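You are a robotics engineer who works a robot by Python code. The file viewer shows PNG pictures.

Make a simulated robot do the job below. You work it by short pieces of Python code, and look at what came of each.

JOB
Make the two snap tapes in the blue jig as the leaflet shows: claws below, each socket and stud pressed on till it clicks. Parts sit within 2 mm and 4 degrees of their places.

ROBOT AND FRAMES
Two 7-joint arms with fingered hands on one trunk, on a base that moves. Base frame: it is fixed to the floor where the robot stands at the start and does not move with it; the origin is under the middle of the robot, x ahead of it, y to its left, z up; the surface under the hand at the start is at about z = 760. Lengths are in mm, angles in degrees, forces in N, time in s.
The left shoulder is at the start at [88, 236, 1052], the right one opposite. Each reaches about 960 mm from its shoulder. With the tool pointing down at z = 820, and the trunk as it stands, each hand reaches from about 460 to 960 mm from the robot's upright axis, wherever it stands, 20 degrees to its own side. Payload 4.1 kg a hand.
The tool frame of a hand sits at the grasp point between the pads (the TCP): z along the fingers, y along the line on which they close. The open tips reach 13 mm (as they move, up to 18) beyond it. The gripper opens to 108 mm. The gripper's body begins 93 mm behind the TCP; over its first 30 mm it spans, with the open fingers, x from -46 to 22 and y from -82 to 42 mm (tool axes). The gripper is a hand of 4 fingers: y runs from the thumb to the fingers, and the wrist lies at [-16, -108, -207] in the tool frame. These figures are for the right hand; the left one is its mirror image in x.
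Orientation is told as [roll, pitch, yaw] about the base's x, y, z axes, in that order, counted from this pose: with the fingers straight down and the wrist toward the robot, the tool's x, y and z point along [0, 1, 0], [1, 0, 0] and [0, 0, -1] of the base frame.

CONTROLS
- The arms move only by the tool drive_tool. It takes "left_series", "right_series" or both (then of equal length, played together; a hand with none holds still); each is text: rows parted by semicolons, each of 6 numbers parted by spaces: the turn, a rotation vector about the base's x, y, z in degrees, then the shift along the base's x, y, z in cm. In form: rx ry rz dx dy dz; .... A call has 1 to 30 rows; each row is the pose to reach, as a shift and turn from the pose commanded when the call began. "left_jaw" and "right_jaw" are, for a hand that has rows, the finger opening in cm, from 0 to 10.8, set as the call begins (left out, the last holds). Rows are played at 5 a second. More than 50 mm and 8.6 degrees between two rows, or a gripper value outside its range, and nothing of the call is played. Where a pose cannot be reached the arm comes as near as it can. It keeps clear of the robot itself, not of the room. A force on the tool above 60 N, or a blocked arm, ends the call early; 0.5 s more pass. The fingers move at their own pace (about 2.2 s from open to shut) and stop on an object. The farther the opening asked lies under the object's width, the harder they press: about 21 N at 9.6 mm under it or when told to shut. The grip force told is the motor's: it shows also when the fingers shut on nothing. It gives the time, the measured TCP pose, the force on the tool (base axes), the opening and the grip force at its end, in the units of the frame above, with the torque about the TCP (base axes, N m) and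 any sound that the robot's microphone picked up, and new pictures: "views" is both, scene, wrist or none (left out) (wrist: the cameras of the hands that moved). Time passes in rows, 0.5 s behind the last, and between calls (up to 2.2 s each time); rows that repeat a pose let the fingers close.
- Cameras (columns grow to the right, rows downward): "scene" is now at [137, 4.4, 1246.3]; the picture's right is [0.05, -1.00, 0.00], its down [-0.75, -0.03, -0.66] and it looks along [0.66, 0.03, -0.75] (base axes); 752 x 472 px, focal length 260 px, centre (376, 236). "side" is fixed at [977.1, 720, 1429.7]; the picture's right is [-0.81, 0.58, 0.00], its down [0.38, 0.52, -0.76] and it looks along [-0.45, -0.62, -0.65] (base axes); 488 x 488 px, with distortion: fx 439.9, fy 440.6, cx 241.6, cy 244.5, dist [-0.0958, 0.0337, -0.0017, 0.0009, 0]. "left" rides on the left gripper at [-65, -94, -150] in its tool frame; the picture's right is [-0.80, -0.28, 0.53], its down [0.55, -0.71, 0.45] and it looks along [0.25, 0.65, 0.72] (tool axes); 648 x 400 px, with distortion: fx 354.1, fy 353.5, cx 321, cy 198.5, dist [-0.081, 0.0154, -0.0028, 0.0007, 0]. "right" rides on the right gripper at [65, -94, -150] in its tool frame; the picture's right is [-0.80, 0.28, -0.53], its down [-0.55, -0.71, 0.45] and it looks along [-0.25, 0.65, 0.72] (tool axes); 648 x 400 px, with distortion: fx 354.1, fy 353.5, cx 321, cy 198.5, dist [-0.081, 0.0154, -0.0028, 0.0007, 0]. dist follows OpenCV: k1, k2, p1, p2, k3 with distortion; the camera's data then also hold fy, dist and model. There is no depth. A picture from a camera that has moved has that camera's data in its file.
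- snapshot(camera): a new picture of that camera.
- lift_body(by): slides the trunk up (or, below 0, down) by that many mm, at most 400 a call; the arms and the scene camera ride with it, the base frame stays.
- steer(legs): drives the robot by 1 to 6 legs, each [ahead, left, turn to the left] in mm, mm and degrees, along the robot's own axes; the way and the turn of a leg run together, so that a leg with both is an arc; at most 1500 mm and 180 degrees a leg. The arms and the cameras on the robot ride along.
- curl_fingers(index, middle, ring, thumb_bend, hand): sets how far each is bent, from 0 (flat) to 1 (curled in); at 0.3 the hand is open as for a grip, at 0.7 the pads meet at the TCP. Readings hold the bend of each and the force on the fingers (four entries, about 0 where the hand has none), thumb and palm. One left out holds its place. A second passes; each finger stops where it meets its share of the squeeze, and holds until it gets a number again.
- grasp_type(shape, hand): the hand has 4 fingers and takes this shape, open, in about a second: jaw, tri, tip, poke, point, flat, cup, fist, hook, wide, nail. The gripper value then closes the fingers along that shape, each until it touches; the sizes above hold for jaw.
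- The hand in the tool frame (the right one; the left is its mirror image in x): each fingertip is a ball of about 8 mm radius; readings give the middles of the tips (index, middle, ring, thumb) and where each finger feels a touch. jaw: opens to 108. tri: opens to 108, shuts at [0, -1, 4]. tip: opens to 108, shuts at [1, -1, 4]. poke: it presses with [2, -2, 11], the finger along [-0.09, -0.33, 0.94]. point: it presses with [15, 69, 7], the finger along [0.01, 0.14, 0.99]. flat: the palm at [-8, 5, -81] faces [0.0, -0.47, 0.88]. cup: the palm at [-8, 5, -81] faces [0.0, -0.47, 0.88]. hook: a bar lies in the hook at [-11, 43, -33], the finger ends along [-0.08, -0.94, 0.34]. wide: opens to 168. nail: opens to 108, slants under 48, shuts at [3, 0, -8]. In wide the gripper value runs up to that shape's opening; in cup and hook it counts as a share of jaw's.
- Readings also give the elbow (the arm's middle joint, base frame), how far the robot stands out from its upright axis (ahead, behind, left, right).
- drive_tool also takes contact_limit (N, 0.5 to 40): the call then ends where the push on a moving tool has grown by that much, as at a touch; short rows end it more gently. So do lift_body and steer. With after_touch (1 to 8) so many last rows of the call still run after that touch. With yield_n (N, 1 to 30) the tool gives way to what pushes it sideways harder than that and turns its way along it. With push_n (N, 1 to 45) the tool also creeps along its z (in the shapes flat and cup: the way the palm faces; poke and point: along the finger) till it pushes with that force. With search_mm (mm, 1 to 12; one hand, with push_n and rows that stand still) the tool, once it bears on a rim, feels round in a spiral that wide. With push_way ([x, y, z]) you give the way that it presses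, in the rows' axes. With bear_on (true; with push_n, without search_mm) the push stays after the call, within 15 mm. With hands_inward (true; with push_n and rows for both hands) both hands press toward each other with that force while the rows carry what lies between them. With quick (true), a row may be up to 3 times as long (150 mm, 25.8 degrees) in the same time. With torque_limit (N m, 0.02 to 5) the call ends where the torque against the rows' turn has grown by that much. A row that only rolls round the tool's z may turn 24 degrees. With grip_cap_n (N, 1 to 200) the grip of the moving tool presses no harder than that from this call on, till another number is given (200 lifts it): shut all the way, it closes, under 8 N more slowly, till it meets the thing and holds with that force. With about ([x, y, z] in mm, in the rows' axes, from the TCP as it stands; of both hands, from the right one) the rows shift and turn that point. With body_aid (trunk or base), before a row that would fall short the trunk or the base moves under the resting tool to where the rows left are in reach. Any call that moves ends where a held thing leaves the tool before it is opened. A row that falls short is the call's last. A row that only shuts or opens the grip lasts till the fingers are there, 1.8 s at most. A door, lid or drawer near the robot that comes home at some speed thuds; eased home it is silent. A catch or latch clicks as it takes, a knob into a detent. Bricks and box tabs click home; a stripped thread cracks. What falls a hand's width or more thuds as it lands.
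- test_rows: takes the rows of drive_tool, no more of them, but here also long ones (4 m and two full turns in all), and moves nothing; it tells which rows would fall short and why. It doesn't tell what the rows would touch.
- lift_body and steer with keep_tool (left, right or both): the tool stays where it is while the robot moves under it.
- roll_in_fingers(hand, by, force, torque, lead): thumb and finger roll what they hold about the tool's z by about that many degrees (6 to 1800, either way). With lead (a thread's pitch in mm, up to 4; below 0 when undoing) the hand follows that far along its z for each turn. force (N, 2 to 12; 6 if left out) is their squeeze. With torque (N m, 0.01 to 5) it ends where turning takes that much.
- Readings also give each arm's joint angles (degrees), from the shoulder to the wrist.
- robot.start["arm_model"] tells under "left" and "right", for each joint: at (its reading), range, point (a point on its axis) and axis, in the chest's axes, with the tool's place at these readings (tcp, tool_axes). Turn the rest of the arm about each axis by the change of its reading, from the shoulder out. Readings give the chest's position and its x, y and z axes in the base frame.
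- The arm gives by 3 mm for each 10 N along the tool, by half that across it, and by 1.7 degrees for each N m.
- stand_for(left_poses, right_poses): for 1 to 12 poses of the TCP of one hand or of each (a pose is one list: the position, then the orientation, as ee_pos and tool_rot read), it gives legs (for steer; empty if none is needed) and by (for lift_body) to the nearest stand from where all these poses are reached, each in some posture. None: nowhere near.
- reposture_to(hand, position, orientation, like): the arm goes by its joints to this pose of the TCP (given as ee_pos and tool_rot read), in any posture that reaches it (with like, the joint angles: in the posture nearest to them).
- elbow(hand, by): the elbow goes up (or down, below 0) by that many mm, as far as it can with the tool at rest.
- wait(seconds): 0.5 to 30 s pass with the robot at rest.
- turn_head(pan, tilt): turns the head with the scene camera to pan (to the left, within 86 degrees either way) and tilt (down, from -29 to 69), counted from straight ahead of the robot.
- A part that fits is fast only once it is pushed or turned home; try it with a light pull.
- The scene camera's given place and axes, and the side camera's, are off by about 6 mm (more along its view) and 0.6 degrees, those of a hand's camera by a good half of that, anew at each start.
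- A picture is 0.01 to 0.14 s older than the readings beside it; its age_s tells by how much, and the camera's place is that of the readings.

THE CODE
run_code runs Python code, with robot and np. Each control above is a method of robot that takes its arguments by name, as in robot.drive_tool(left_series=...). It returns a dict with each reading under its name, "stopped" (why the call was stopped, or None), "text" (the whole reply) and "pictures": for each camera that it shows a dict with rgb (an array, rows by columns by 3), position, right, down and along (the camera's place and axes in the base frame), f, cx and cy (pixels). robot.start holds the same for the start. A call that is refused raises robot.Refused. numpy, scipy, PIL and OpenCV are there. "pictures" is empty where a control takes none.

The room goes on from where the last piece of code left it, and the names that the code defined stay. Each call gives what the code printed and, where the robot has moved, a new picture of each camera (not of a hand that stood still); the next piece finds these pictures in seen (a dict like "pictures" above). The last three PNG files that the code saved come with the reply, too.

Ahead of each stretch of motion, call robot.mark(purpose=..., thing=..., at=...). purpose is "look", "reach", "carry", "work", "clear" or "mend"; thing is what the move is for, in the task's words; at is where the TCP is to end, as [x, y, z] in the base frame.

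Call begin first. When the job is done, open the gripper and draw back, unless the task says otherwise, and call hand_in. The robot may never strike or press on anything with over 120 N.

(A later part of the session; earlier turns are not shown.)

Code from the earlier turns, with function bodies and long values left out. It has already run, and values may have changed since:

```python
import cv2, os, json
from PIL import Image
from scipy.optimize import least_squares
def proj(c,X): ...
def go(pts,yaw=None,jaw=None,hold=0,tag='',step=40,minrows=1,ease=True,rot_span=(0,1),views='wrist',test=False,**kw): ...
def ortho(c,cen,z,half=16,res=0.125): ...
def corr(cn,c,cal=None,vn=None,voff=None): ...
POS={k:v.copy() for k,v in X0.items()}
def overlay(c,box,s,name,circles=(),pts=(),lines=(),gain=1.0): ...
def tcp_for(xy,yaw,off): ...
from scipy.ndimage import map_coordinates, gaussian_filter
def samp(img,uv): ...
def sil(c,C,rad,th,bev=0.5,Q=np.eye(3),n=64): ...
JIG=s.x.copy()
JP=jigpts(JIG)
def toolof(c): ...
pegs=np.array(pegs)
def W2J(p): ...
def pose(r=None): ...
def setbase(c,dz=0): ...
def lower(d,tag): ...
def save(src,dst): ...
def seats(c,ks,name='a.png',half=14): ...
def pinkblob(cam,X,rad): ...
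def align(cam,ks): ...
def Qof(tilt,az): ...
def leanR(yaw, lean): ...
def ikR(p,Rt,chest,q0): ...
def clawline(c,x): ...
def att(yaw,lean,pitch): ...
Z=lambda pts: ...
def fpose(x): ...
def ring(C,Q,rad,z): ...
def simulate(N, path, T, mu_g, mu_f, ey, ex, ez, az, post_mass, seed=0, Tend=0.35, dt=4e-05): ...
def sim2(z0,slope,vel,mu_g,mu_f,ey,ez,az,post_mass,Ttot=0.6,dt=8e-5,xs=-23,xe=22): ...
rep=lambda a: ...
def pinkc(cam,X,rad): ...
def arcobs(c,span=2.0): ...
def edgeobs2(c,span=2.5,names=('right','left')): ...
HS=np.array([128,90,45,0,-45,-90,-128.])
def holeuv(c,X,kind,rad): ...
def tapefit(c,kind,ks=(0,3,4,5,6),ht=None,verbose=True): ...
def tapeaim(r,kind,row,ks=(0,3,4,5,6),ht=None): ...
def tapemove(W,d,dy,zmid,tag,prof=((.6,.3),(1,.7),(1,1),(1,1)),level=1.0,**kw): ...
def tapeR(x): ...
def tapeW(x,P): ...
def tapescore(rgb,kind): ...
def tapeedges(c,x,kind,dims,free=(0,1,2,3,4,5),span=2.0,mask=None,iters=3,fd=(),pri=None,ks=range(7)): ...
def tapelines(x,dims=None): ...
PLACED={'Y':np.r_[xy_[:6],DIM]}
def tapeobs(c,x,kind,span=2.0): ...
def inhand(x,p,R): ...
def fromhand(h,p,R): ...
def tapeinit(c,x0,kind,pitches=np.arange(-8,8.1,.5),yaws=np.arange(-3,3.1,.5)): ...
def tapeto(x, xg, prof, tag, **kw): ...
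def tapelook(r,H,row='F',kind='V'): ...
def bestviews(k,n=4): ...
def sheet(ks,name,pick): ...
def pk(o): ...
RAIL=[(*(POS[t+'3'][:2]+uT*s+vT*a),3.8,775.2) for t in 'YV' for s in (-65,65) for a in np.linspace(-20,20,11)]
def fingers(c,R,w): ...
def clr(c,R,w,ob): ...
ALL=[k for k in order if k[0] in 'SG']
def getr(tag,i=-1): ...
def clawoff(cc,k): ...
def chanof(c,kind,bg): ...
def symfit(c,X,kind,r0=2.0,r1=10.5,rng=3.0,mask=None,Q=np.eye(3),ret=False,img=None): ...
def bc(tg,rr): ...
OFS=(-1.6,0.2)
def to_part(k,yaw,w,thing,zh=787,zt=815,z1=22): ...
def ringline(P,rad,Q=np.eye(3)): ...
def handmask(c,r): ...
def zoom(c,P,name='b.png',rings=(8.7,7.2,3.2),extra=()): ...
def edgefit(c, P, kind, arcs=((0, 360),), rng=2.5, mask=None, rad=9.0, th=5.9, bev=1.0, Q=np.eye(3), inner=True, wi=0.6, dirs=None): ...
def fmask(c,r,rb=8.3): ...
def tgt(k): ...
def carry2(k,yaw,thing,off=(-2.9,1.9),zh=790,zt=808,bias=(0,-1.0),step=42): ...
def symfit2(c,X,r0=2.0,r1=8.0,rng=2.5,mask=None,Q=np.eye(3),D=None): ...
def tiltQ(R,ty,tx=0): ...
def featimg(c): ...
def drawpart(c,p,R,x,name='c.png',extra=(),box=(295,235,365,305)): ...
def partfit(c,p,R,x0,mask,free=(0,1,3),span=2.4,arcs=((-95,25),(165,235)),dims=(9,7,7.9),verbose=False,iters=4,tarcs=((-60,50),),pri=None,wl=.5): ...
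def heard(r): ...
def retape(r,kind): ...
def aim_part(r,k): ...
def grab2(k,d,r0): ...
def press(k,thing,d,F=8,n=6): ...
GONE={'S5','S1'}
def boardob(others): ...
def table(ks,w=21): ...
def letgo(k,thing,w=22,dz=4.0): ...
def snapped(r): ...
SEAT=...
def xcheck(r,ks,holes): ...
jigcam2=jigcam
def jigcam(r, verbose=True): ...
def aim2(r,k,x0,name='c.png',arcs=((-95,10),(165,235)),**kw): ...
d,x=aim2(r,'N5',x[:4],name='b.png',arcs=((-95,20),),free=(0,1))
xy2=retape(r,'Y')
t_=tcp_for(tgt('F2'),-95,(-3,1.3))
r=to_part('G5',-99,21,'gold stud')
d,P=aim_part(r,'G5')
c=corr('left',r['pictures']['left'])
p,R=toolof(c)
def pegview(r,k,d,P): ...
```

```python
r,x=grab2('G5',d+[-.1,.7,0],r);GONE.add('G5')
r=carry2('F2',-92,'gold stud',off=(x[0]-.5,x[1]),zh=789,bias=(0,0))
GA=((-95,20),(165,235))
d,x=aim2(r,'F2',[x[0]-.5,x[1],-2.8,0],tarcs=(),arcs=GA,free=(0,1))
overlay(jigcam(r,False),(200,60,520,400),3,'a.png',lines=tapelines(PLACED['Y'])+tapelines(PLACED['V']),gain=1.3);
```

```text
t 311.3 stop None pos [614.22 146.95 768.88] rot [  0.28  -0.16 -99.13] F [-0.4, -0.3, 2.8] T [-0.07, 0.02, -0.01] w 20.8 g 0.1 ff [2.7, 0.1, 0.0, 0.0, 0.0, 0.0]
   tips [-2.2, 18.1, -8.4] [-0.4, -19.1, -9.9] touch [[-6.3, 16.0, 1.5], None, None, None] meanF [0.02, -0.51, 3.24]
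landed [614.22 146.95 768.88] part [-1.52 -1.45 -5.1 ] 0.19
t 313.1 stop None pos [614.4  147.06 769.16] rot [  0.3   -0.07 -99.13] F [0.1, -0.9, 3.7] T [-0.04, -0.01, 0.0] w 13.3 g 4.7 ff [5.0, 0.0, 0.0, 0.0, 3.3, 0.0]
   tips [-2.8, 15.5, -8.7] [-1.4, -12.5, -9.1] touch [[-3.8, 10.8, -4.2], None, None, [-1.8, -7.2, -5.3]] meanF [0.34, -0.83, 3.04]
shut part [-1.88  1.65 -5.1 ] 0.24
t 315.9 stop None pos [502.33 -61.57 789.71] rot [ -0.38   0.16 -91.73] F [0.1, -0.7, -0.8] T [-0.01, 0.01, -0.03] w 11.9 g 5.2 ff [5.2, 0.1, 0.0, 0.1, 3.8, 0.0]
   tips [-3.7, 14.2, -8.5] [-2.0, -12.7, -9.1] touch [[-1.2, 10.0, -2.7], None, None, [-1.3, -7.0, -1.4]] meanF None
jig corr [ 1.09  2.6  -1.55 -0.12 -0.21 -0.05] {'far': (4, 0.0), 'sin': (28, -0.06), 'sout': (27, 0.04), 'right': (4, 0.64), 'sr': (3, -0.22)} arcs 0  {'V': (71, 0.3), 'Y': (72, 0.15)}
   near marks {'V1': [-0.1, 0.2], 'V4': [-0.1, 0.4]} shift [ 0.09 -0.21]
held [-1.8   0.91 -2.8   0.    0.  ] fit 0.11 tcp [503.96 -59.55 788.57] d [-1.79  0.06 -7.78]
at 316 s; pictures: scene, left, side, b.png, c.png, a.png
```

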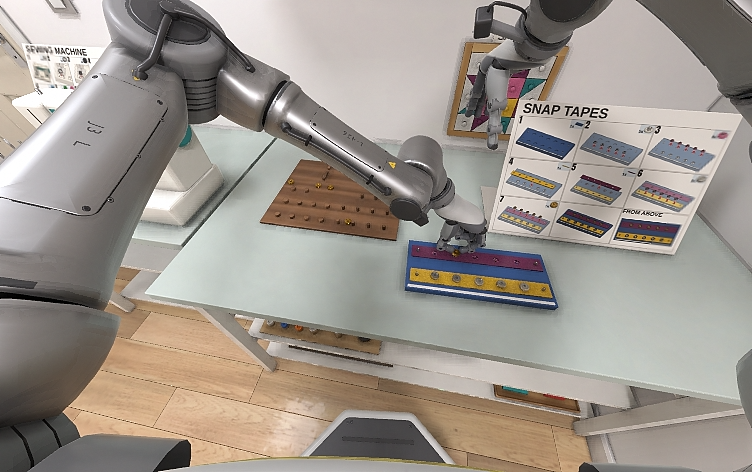

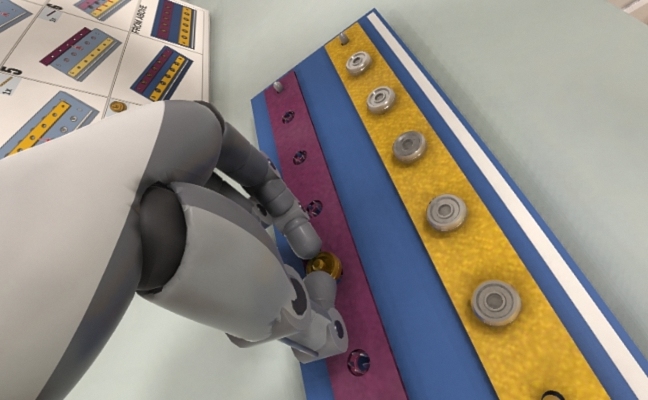

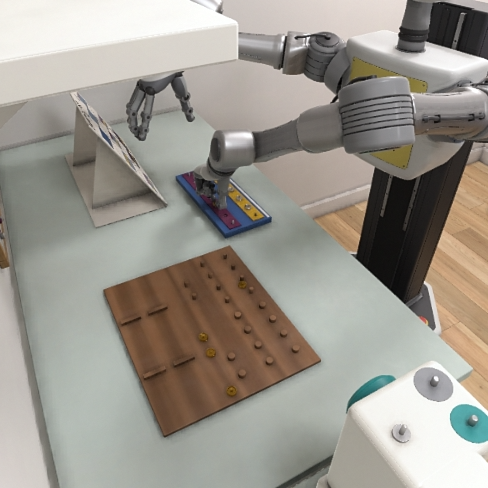

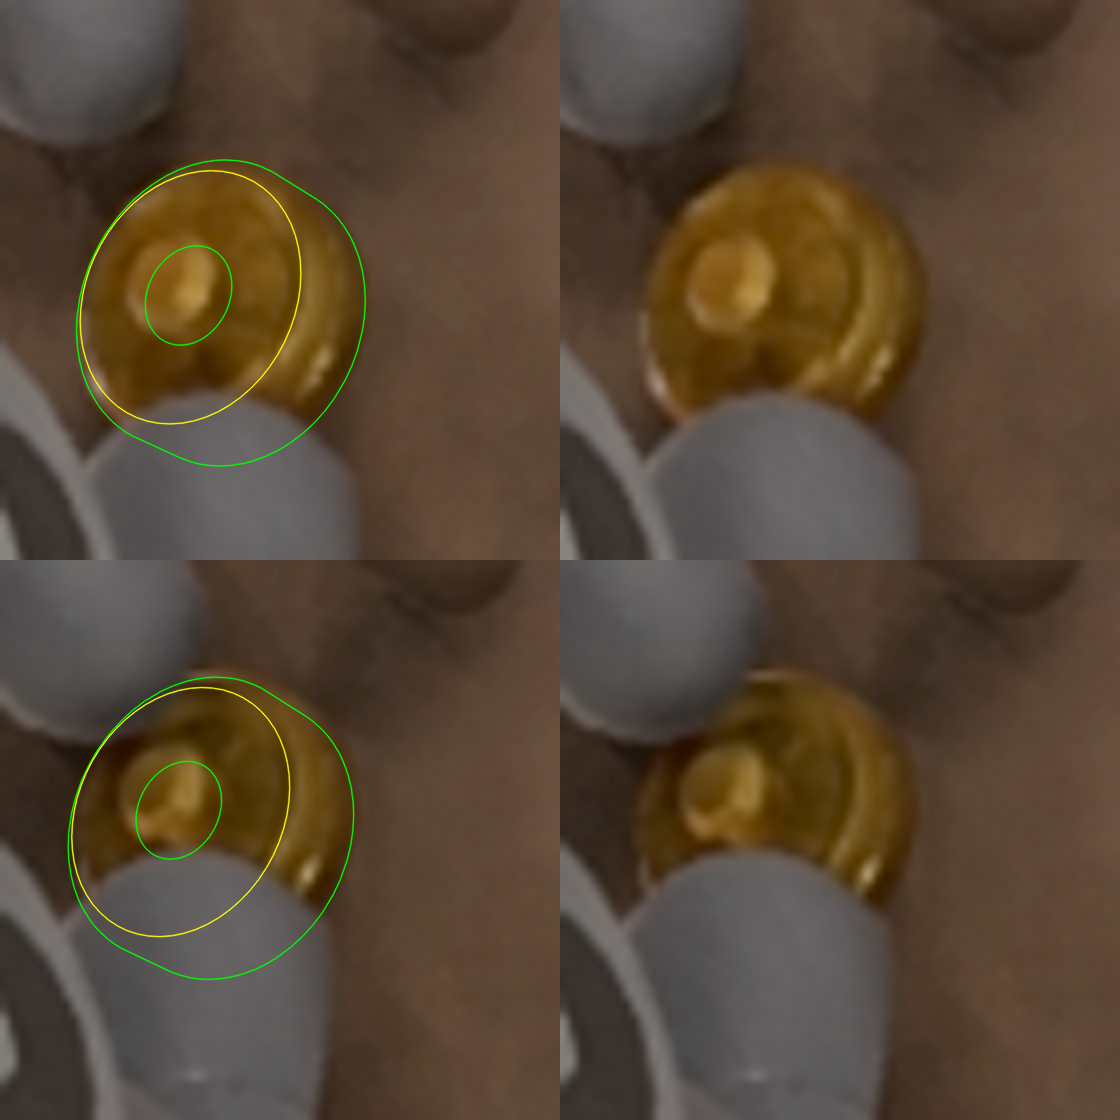

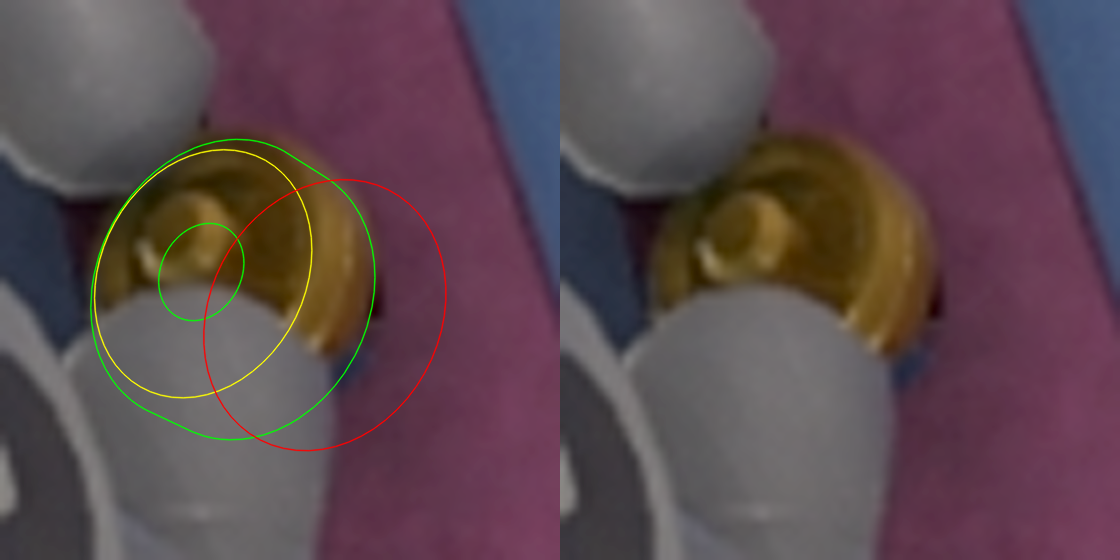

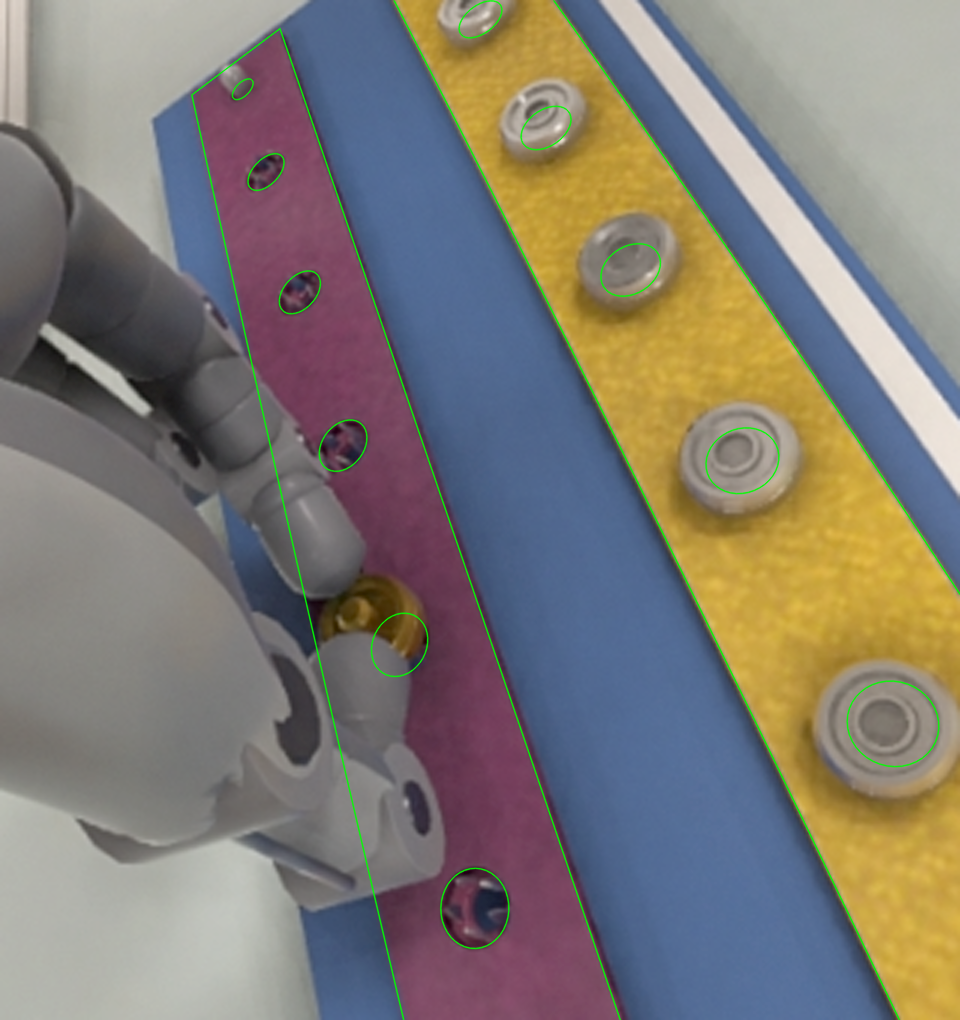

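```python
def goldfit(c,p,R,x0,mask,arcs=((-115,25),(170,225)),free=(0,1),span=3.0,rad=9,th=7):
    f=c['rgb'].astype(float);img=np.log(f[...,1]+8)-np.log(f[...,2]+8);mk=mask.astype(float)
    x=np.r_[x0,np.zeros(5-len(x0)),rad,th,7.9].astype(float);free=list(free)
    def cur(x):
        Q=tiltQ(R,x[3],x[4]);return sil(c,p+R@x[:3]-Q[:,2]*x[6]/2,x[5],x[6],1.2,Q)
    for it in range(5):
        pt,N,h,ang=cur(x);ss=np.arange(-span,span+.01,.1);uv=pt[:,None,:]+ss[None,:,None]*N[:,None,:]
        g=-np.gradient(gaussian_filter(samp(img,uv),(.7,3),mode='nearest'),axis=1);j=g.argmax(1);w=g.max(1)
        ok=np.any([((ang-a0)%360)<=(a1-a0) for a0,a1 in arcs],0)&(samp(mk,uv[np.arange(len(j)),j])<.1)&(j>0)&(j<len(ss)-1)
        t=h+ss[j];w=np.clip(w/np.median(w[ok]),0,1)
        def fn(y):
            z=x.copy();z[free]=y;return np.r_[(w*(cur(z)[2]-t))[ok],z[3]/40]
        s=least_squares(fn,x[free],loss='soft_l1',f_scale=.3);x[free]=s.x;span=max(1.6,span*.8)
    return x,np.median(abs(s.fun))
ims=[]
for tg,z0 in (('G5 land',-5.1),('G5 shut',-5.1),('F2 hover',-3.6)):
    rr=getr(tg);cc=corr('left',rr['pictures']['left']);pp,RR=toolof(cc);m=fmask(cc,rr,7.3)
    for fr in ((0,1),(0,1,5),(0,1,3)):
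        x_,e=goldfit(cc,pp,RR,[-2,1.2 if 'land' not in tg else -1.4,z0,0],m,free=fr);print(tg,fr,x_[:7],round(e,2))
        if fr==(0,1): ims.append(drawpart(cc,pp,RR,x_,None))
Image.fromarray(np.vstack(ims[1:])).save('a.png')
```

```text
G5 land (0, 1) [-1.71 -2.42 -5.1   0.    0.    9.    7.  ] 0.64
G5 land (0, 1, 5) [-2.27 -1.73 -5.1   0.    0.    8.24  7.  ] 0.26
G5 land (0, 1, 3) [ -1.07  -2.7   -5.1  -10.58   0.     9.     7.  ] 0.26
G5 shut (0, 1) [-1.92  1.51 -5.1   0.    0.    9.    7.  ] 0.21
G5 shut (0, 1, 5) [-2.74  1.77 -5.1   0.    0.    8.25  7.  ] 0.12
G5 shut (0, 1, 3) [ -1.62   1.02  -5.1  -10.95   0.     9.     7.  ] 0.27
F2 hover (0, 1) [-2.03  0.4  -3.6   0.    0.    9.    7.  ] 0.26
F2 hover (0, 1, 5) [-2.15  0.64 -3.6   0.    0.    8.79  7.  ] 0.3
F2 hover (0, 1, 3) [-1.8   0.55 -3.6  -4.01  0.    9.    7.  ] 0.24
at 316 s; pictures: a.png
```

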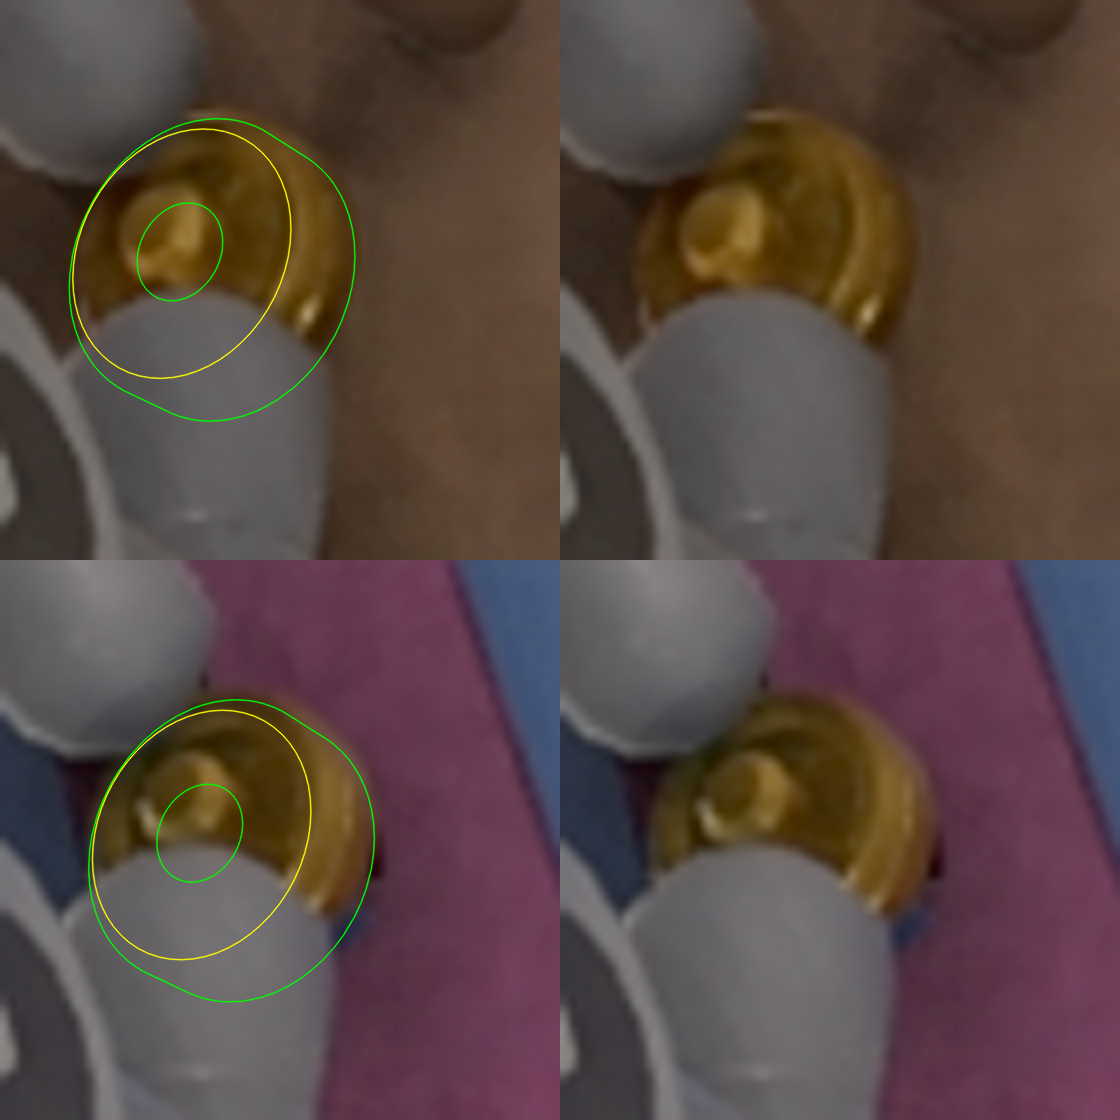

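```python
ims=[]
for tg in ('G5 land','G5 shut','F2 hover'):
    im=getr(tg)['pictures']['left']['rgb'][245:290,300:348].astype(float)
    l=im@[.45,.55,0];l=np.clip((l-30)/110,0,1)**.8*255
    a=cv2.resize(l,None,fx=9,fy=9,interpolation=cv2.INTER_LANCZOS4).clip(0,255).astype(np.uint8);a=np.dstack([a]*3)
    b=cv2.resize((255*(im/200).clip(0,1)**.7),None,fx=9,fy=9,interpolation=cv2.INTER_LANCZOS4).clip(0,255).astype(np.uint8)
    for z in (a,b):
        for g in range(0,48,5): z[::6,g*9]=(0,255,255)
        for g in range(0,45,5): z[g*9,::6]=(0,255,255)
    ims.append(np.vstack([a,b]))
Image.fromarray(np.hstack(ims)).save('a.png')
```

```text
at 316 s; pictures: a.png
```

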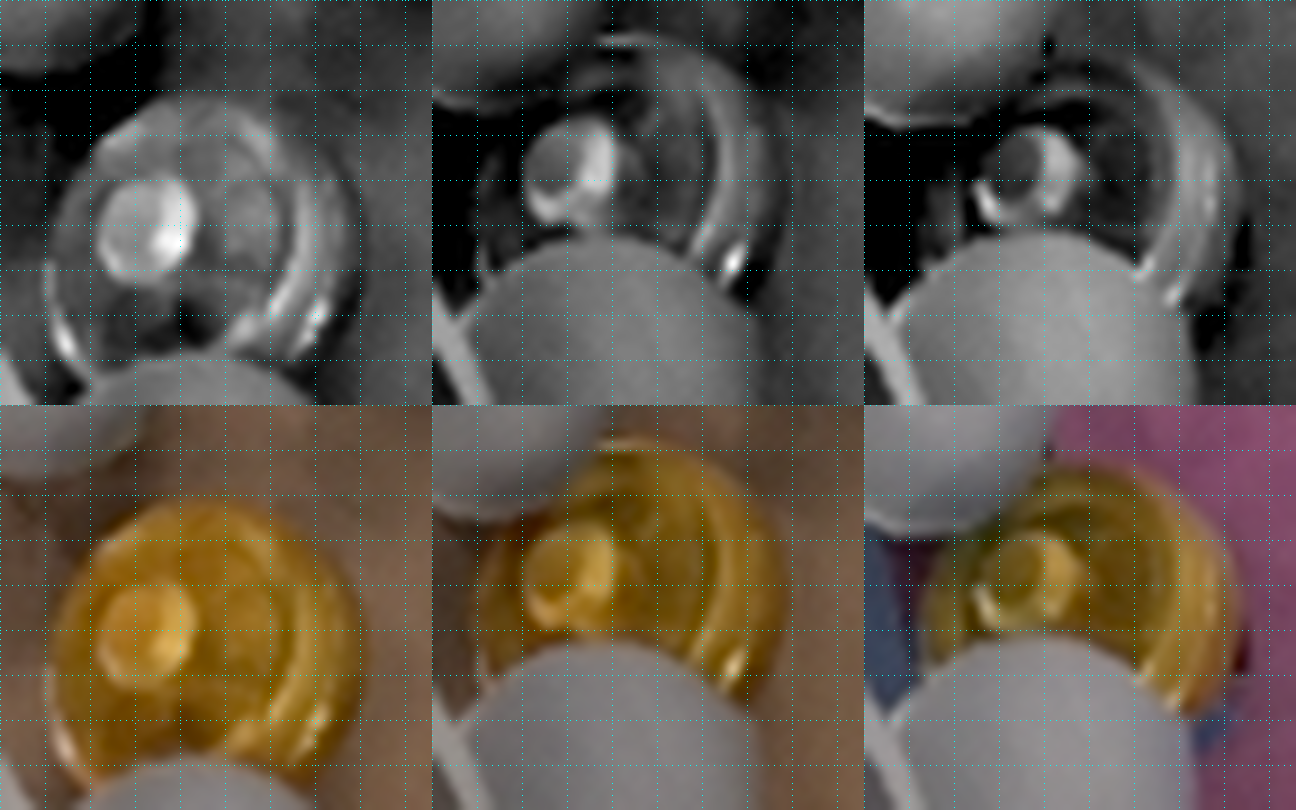

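```python
r=lower([-.8,.55,-1.0],'F2 low')
c=jigcam(r);setbase(c);p,R=toolof(c);print(p,'target in tool',(tgt('F2')+[0,0,5]-p)@R)
def studview(tags,name='a.png'):
    ims=[]
    for tg in tags:
        im=getr(tg)['pictures']['left']['rgb'][245:290,300:348].astype(float)
        l=im@[.45,.55,0];l=np.clip((l-30)/110,0,1)**.8*255
        a=cv2.resize(l,None,fx=9,fy=9,interpolation=cv2.INTER_LANCZOS4).clip(0,255).astype(np.uint8);a=np.dstack([a]*3)
        b=cv2.resize((255*(im/200).clip(0,1)**.7),None,fx=9,fy=9,interpolation=cv2.INTER_LANCZOS4).clip(0,255).astype(np.uint8)
        for z in (a,b):
            for g in range(0,48,5): z[::6,g*9]=(0,255,255)
            for g in range(0,45,5): z[g*9,::6]=(0,255,255)
        ims.append(np.vstack([a,b]))
    Image.fromarray(np.hstack(ims)).save(name)
studview(('G5 shut','F2 hover','F2 low'))
```

```text
t 316.7 stop None pos [502.01 -59.25 789.08] rot [ -0.31   0.05 -91.8 ] F [-0.7, 0.0, 1.0] T [-0.03, -0.01, 0.01] w 11.9 g 5.3 ff [5.2, 0.0, 0.0, 0.1, 3.8, 0.1]
   tips [-3.7, 14.2, -8.5] [-2.0, -12.7, -9.1] touch [[-1.6, 9.8, -2.2], None, None, [-1.2, -7.2, -2.4]] meanF None
jig corr [ 1.28 -0.3  -1.22 -0.04  0.02  0.03] {'far': (3, 0.01), 'sin': (28, -0.05), 'sout': (27, 0.04), 'right': (4, 0.13)} arcs 0  {'V': (64, 0.28), 'Y': (73, 0.13)}
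   near marks {'V1': [-0.0, -0.0]} shift [0.   0.04]
[503.29 -59.59 787.9 ] target in tool [-2.89  0.85  6.32]
at 317 s; pictures: scene, side, a.png
```

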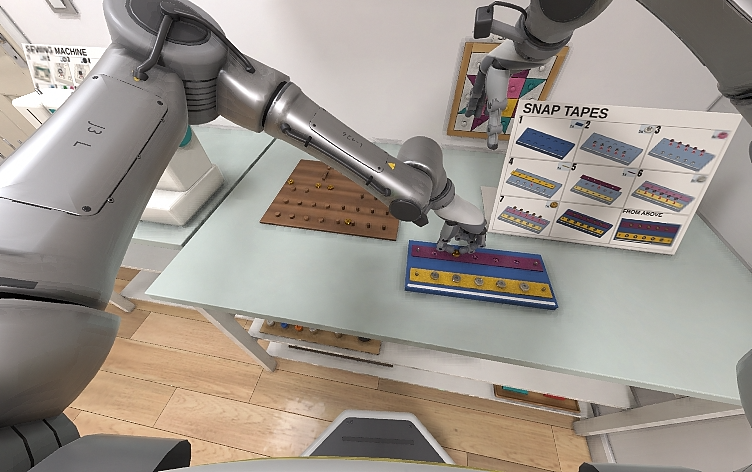

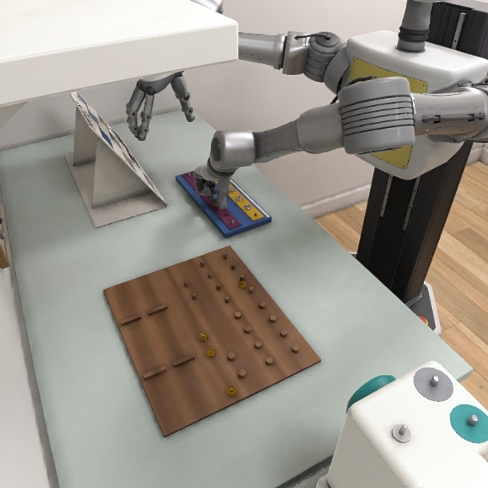

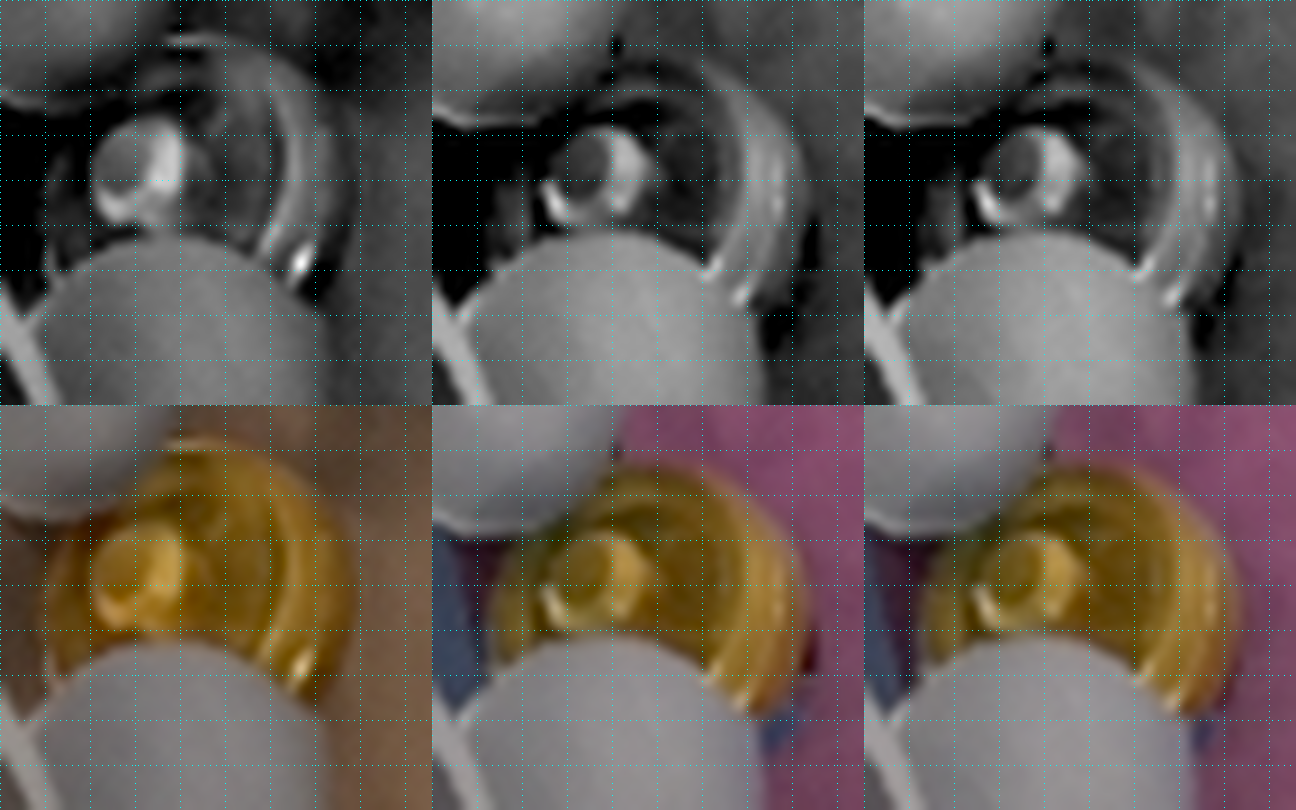

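```python
r=press('F2','gold stud',np.array([-.1,.4,-7.5]),n=6)
studview(('G5 shut','F2 low','F2 press'))
c=jigcam(r);setbase(c);print(toolof(c)[0])
if snapped(r): r=letgo('F2','gold stud')
```

```text
t 318.1 stop None pos [502.26 -60.51 782.49] rot [ -0.09  -0.12 -91.8 ] F [-0.2, -0.8, 7.1] T [0.0, 0.03, 0.0] w 13.3 g 4.4 ff [10.6, 0.1, 0.1, 0.0, 6.4, 0.0]
   > heard: snap
   tips [-3.7, 14.2, -8.5] [-1.3, -13.2, -9.2] touch [[-1.9, 10.4, -2.6], None, None, [-1.7, -7.3, -3.4]] meanF [-0.02, 0.11, 5.11]
jig corr [ 1.47  1.47  0.49  0.03  0.15 -0.05] {'far': (3, 0.14), 'sin': (28, -0.05), 'sout': (27, 0.0), 'right': (4, 0.26)} arcs 0  {'V': (53, 0.4), 'Y': (72, 0.2)}
   near marks {'V1': [-0.7, 0.1], 'V4': [-0.4, 0.2]} shift [ 0.48 -0.08]
[503.76 -59.08 782.78]
t 319.2 stop None pos [501.14 -60.11 783.3 ] rot [ -0.33   0.14 -91.81] F [0.1, 0.2, 0.2] T [0.02, -0.02, -0.01] w 21.6 g 0.1 ff [0.0, 0.0, 0.1, 0.1, 0.1, 0.1]
   tips [-1.5, 18.3, -9.7] [-0.7, -15.9, -8.9] touch None meanF None
jig corr [ 1.99  0.97 -0.13  0.05  0.08 -0.01] {'far': (3, 0.13), 'sin': (28, -0.07), 'sout': (27, -0.01), 'right': (4, 0.25)} arcs 0  {'V': (55, 0.38), 'Y': (72, 0.18)}
seat [1.36 0.51 9.79] tilt -9.5 fit 0.09
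at 319 s; pictures: scene, left, side, a.png, c.png
```

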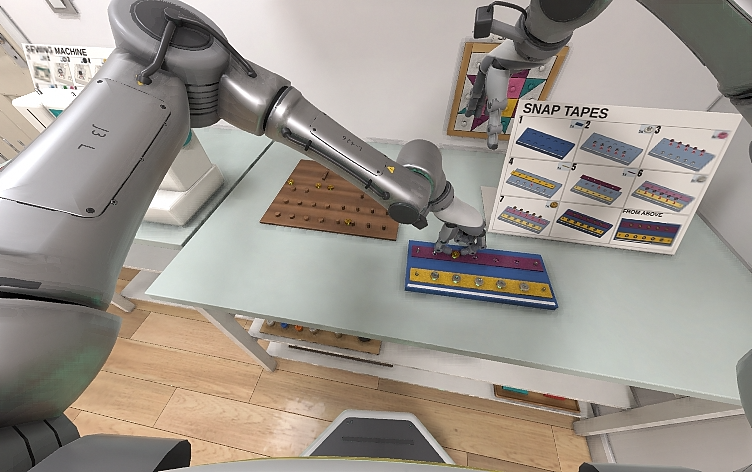

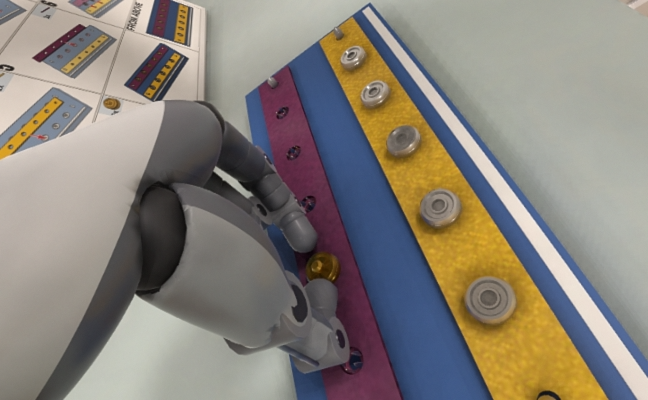

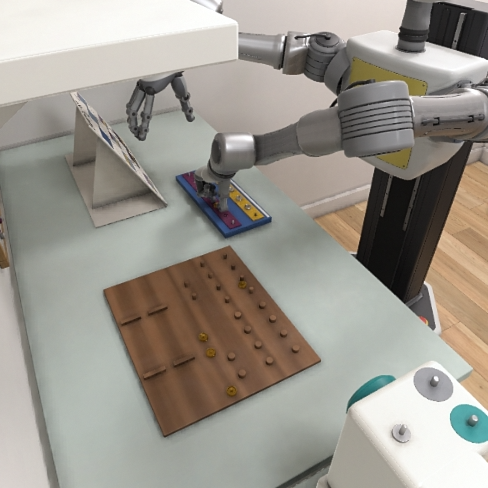

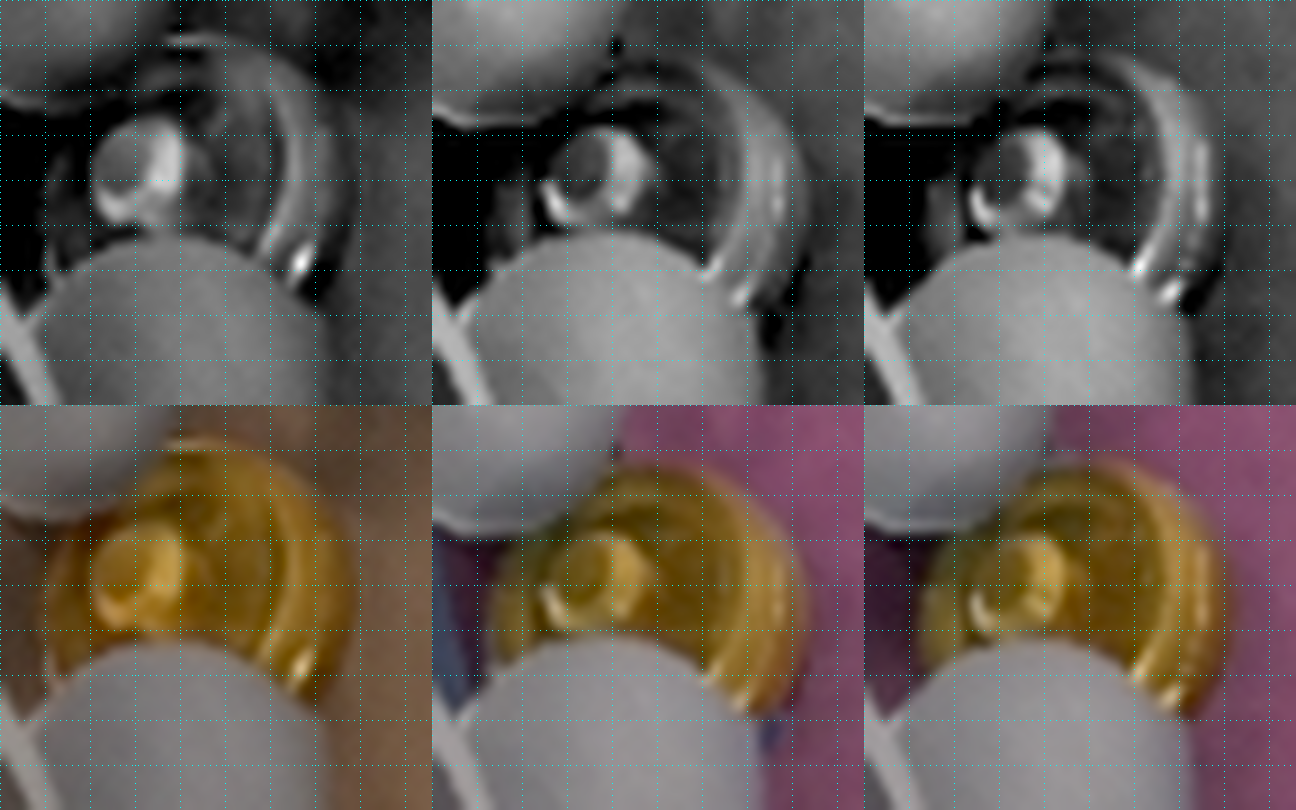

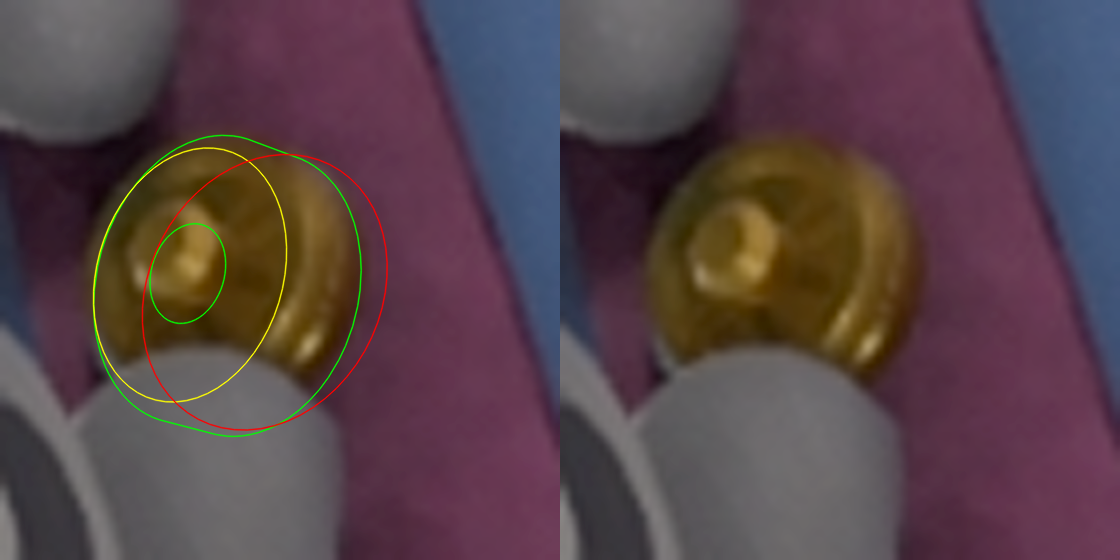

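```python
def silpart(c,p,R,x0,mask,dims,bev,free=(0,1),arcs=((0,360),),span=2.6):
    f=np.log(c['rgb'].astype(float)+12);f=np.stack([f.mean(2)*.7,(f[...,2]-f[...,0])*.8,(f[...,1]-(f[...,0]+f[...,2])/2)*1.2],2)
    mk=mask.astype(float);x=np.r_[x0,np.zeros(5-len(x0)),dims,7.9].astype(float);free=list(free)
    def cur(x):
        Q=tiltQ(R,x[3],x[4]);return sil(c,p+R@x[:3]-Q[:,2]*x[6]/2,x[5],x[6],bev,Q)
    for it in range(4):
        pt,N,h,ang=cur(x);ss=np.arange(-span,span+.01,.1);uv=pt[:,None,:]+ss[None,:,None]*N[:,None,:]
        g=np.linalg.norm(np.stack([np.gradient(gaussian_filter(samp(f[...,j],uv),(.7,3),mode='nearest'),axis=1) for j in range(3)],2),axis=2)*np.exp(-(ss/span/1.3)**2);j=g.argmax(1);w=g.max(1)
        ok=np.any([((ang-a0)%360)<=(a1-a0) for a0,a1 in arcs],0)&(samp(mk,uv[np.arange(len(j)),j])<.1)&(j>0)&(j<len(ss)-1)
        t=h+ss[j];w=np.clip(w/np.median(w[ok]),0,1)
        def fn(y):
            z=x.copy();z[free]=y;return np.r_[(w*(cur(z)[2]-t))[ok],z[3]/40]
        s=least_squares(fn,x[free],loss='cauchy',f_scale=.3);x[free]=s.x;span=max(1.5,span*.8)
    return x,np.median(abs(s.fun))
for tg,k in (('G5 hover','G5'),('G5 land','G5'),('G5 hover','G4'),('S3 hover','G4'),('S3 hover','G5'),('S4 hover','G5'),('S2 hover','G3'),('S2 hover','G5')):
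    rr=getr(tg);cc=corr('left',rr['pictures']['left']);pp,RR=toolof(cc);m=fmask(cc,rr,8)
    P_,s=edgefit(cc,POS[k],'G',mask=m,rad=8.8,th=6,bev=1.2,rng=4,inner=False)
    x_,e=silpart(cc,pp,RR,np.r_[(P_-pp)@RR,0],m,(8.8,6),1.2,free=(0,1,5,6));print(tg,k,x_[5:7],round(e,2),(pp+RR@x_[:3]-POS[k])[:2])
GONE.add('G3');table(['G2']);GONE.discard('G3')
print([ (np.round(q[:2]-POS['G2'][:2],1)).tolist() for q in pegs if np.linalg.norm(q[:2]-POS['G2'][:2])<60],[np.round(np.array(q[:2])-POS['G2'][:2],1).tolist() for q in RAIL if np.linalg.norm(np.array(q[:2])-POS['G2'][:2])<35])
```

```text
G5 hover G5 [8.68 5.32] 0.08 [-0.39 -1.85]
G5 land G5 [8.21 8.45] 0.1 [-1.77 -2.9 ]
G5 hover G4 [8.79 5.8 ] 0.14 [-0.82 -1.89]
S3 hover G4 [8.72 7.46] 0.17 [-1.99 -3.76]
S3 hover G5 [8.5  5.61] 0.15 [-1.35 -2.86]
S4 hover G5 [8.64 8.67] 0.09 [-0.01 -3.57]
S2 hover G3 [8.74 5.79] 0.19 [-0.33 -0.66]
S2 hover G5 [8.88 6.2 ] 0.17 [ 0.99 -2.38]
     -100  -95  -90  -85  -80  -75  -70  -65  -60  -55  -50  -45  -40  -35  -30  -25  -20  -15  -10   -5    0    5   10
G2    9.9  9.9  9.9  9.9  8.1  5.8  3.7  1.7  0.2 -0.9 -1.4 -1.6 -1.5 -2.2 -3.1 -3.5 -3.5 -3.1 -2.1 -0.6  1.2  3.2  5.2
[[-25.2, 28.6]] [[28.1, -12.5], [32.1, -13.0]]
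at 319 s; pictures: none, as the robot has not moved
```

```python
GD=(8.7,5.7)
for k in ALL:
    if k[0]=='G': POS[k][2]=772.4
xv2=retape(r,'V');PLACED['V'][:6]=xv2[:6]
for i in (0,3,6): print(i,W2J(tapeW(xv2,(0,HS[i],0)))[0]-W2J(JP['F%d'%i]))
c=jigcam(r);setbase(c);p,R=toolof(c)
x_,e=silpart(c,p,R,np.r_[(tgt('F2')+[0,0,8.5]-p)@R,0],fmask(c,r,7.8),GD,1.2);print('F2 seat',W2J(p+R@x_[:3])-W2J(JP['F2']),e)
sv=PLACED['V'].copy();PLACED['V'][:6]=xv2[:6]-[.4,0,0,0,0,0]
cc=jigcam2(getr('F2 low'),False);PLACED['V']=sv
ims=[]
for z_ in (0,5.5):
    o=ortho(cc,JP['F1'],JIG[2]+z_,9,.03)[0];o=(255*(o/160.).clip(0,1)**.7).astype(np.uint8);n=o.shape[0]
    cv2.circle(o,(n//2,n//2),int(3.6/.03),(0,255,0),1);cv2.drawMarker(o,(n//2,n//2),(0,255,0));ims.append(o)
Image.fromarray(np.hstack(ims)).save('c.png')
def aim_stud(r,k):
    c=corr('left',r['pictures']['left']);p,R=toolof(c);m=fmask(c,r,7.8)
    P,s=edgefit(c,POS[k],'G',mask=m,rad=GD[0],th=GD[1],bev=1.2,rng=4,inner=False)
    x,e=silpart(c,p,R,np.r_[(P-p)@R,0],m,GD,1.2);P2=p+R@x[:3]
    d=np.r_[P2[:2]-(p+R@np.r_[OFS[0],.8,0])[:2],767.7-p[2]]
    print('part-map',P-POS[k],P2-POS[k],'fit',round(e,2),'d',d,'tcp',p)
    uv=proj(c,P2)[0].astype(int);drawpart(c,p,R,x,'a.png',box=(uv[0]-35,uv[1]-35,uv[0]+35,uv[1]+35))
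    return d,P2
r=to_part('G3',-60,22,'gold stud');d,P=aim_stud(r,'G3');pegview(r,'G3',d,P)
```

```text
jig corr [ 1.42  0.09 -0.8  -0.   -0.04  0.02] {'far': (3, 0.01), 'sin': (27, -0.05), 'sout': (27, 0.05), 'right': (4, -0.01)} arcs 0  {'Y': (71, 0.1)}
n {np.str_('L'): 0, np.str_('R'): 5, np.str_('far'): 15, np.str_('h1'): 8, np.str_('h3'): 5, np.str_('h4'): 3, np.str_('h5'): 3, np.str_('near'): 31} med px 0.33 sd [0.04 0.14 0.03]
V moved [-0.51 -0.94  0.    0.28  0.    0.  ]
0 [-0.2  -0.94  2.8 ]
3 [ 0.32 -0.94  2.8 ]
6 [ 0.84 -0.94  2.8 ]
jig corr [ 1.42  0.18 -0.73 -0.   -0.05  0.03] {'far': (3, 0.08), 'sin': (28, -0.04), 'sout': (27, 0.05), 'right': (4, -0.03)} arcs 0  {'Y': (72, 0.12), 'V': (55, 0.21)}
F2 seat [ 0.05 -0.83  8.49] 0.1535535931171097
t 322.2 stop None pos [745.52 265.14 788.15] rot [ -0.2    0.08 -60.15] F [0.3, 0.0, -0.7] T [0.01, -0.03, -0.01] w 22.8 g 0.1 ff [0.0, 0.0, 0.1, 0.1, 0.0, 0.1]
   tips [-1.7, 18.9, -6.6] [-0.3, -18.6, -9.5] touch None meanF None
part-map [ 0.3 -2.   0. ] [-0.04 -2.    0.  ] fit 0.19 d [ -0.02  -2.48 -20.45] tcp [745.52 265.14 788.15]
at 322 s; pictures: scene, left, side, c.png, a.png, b.png
```

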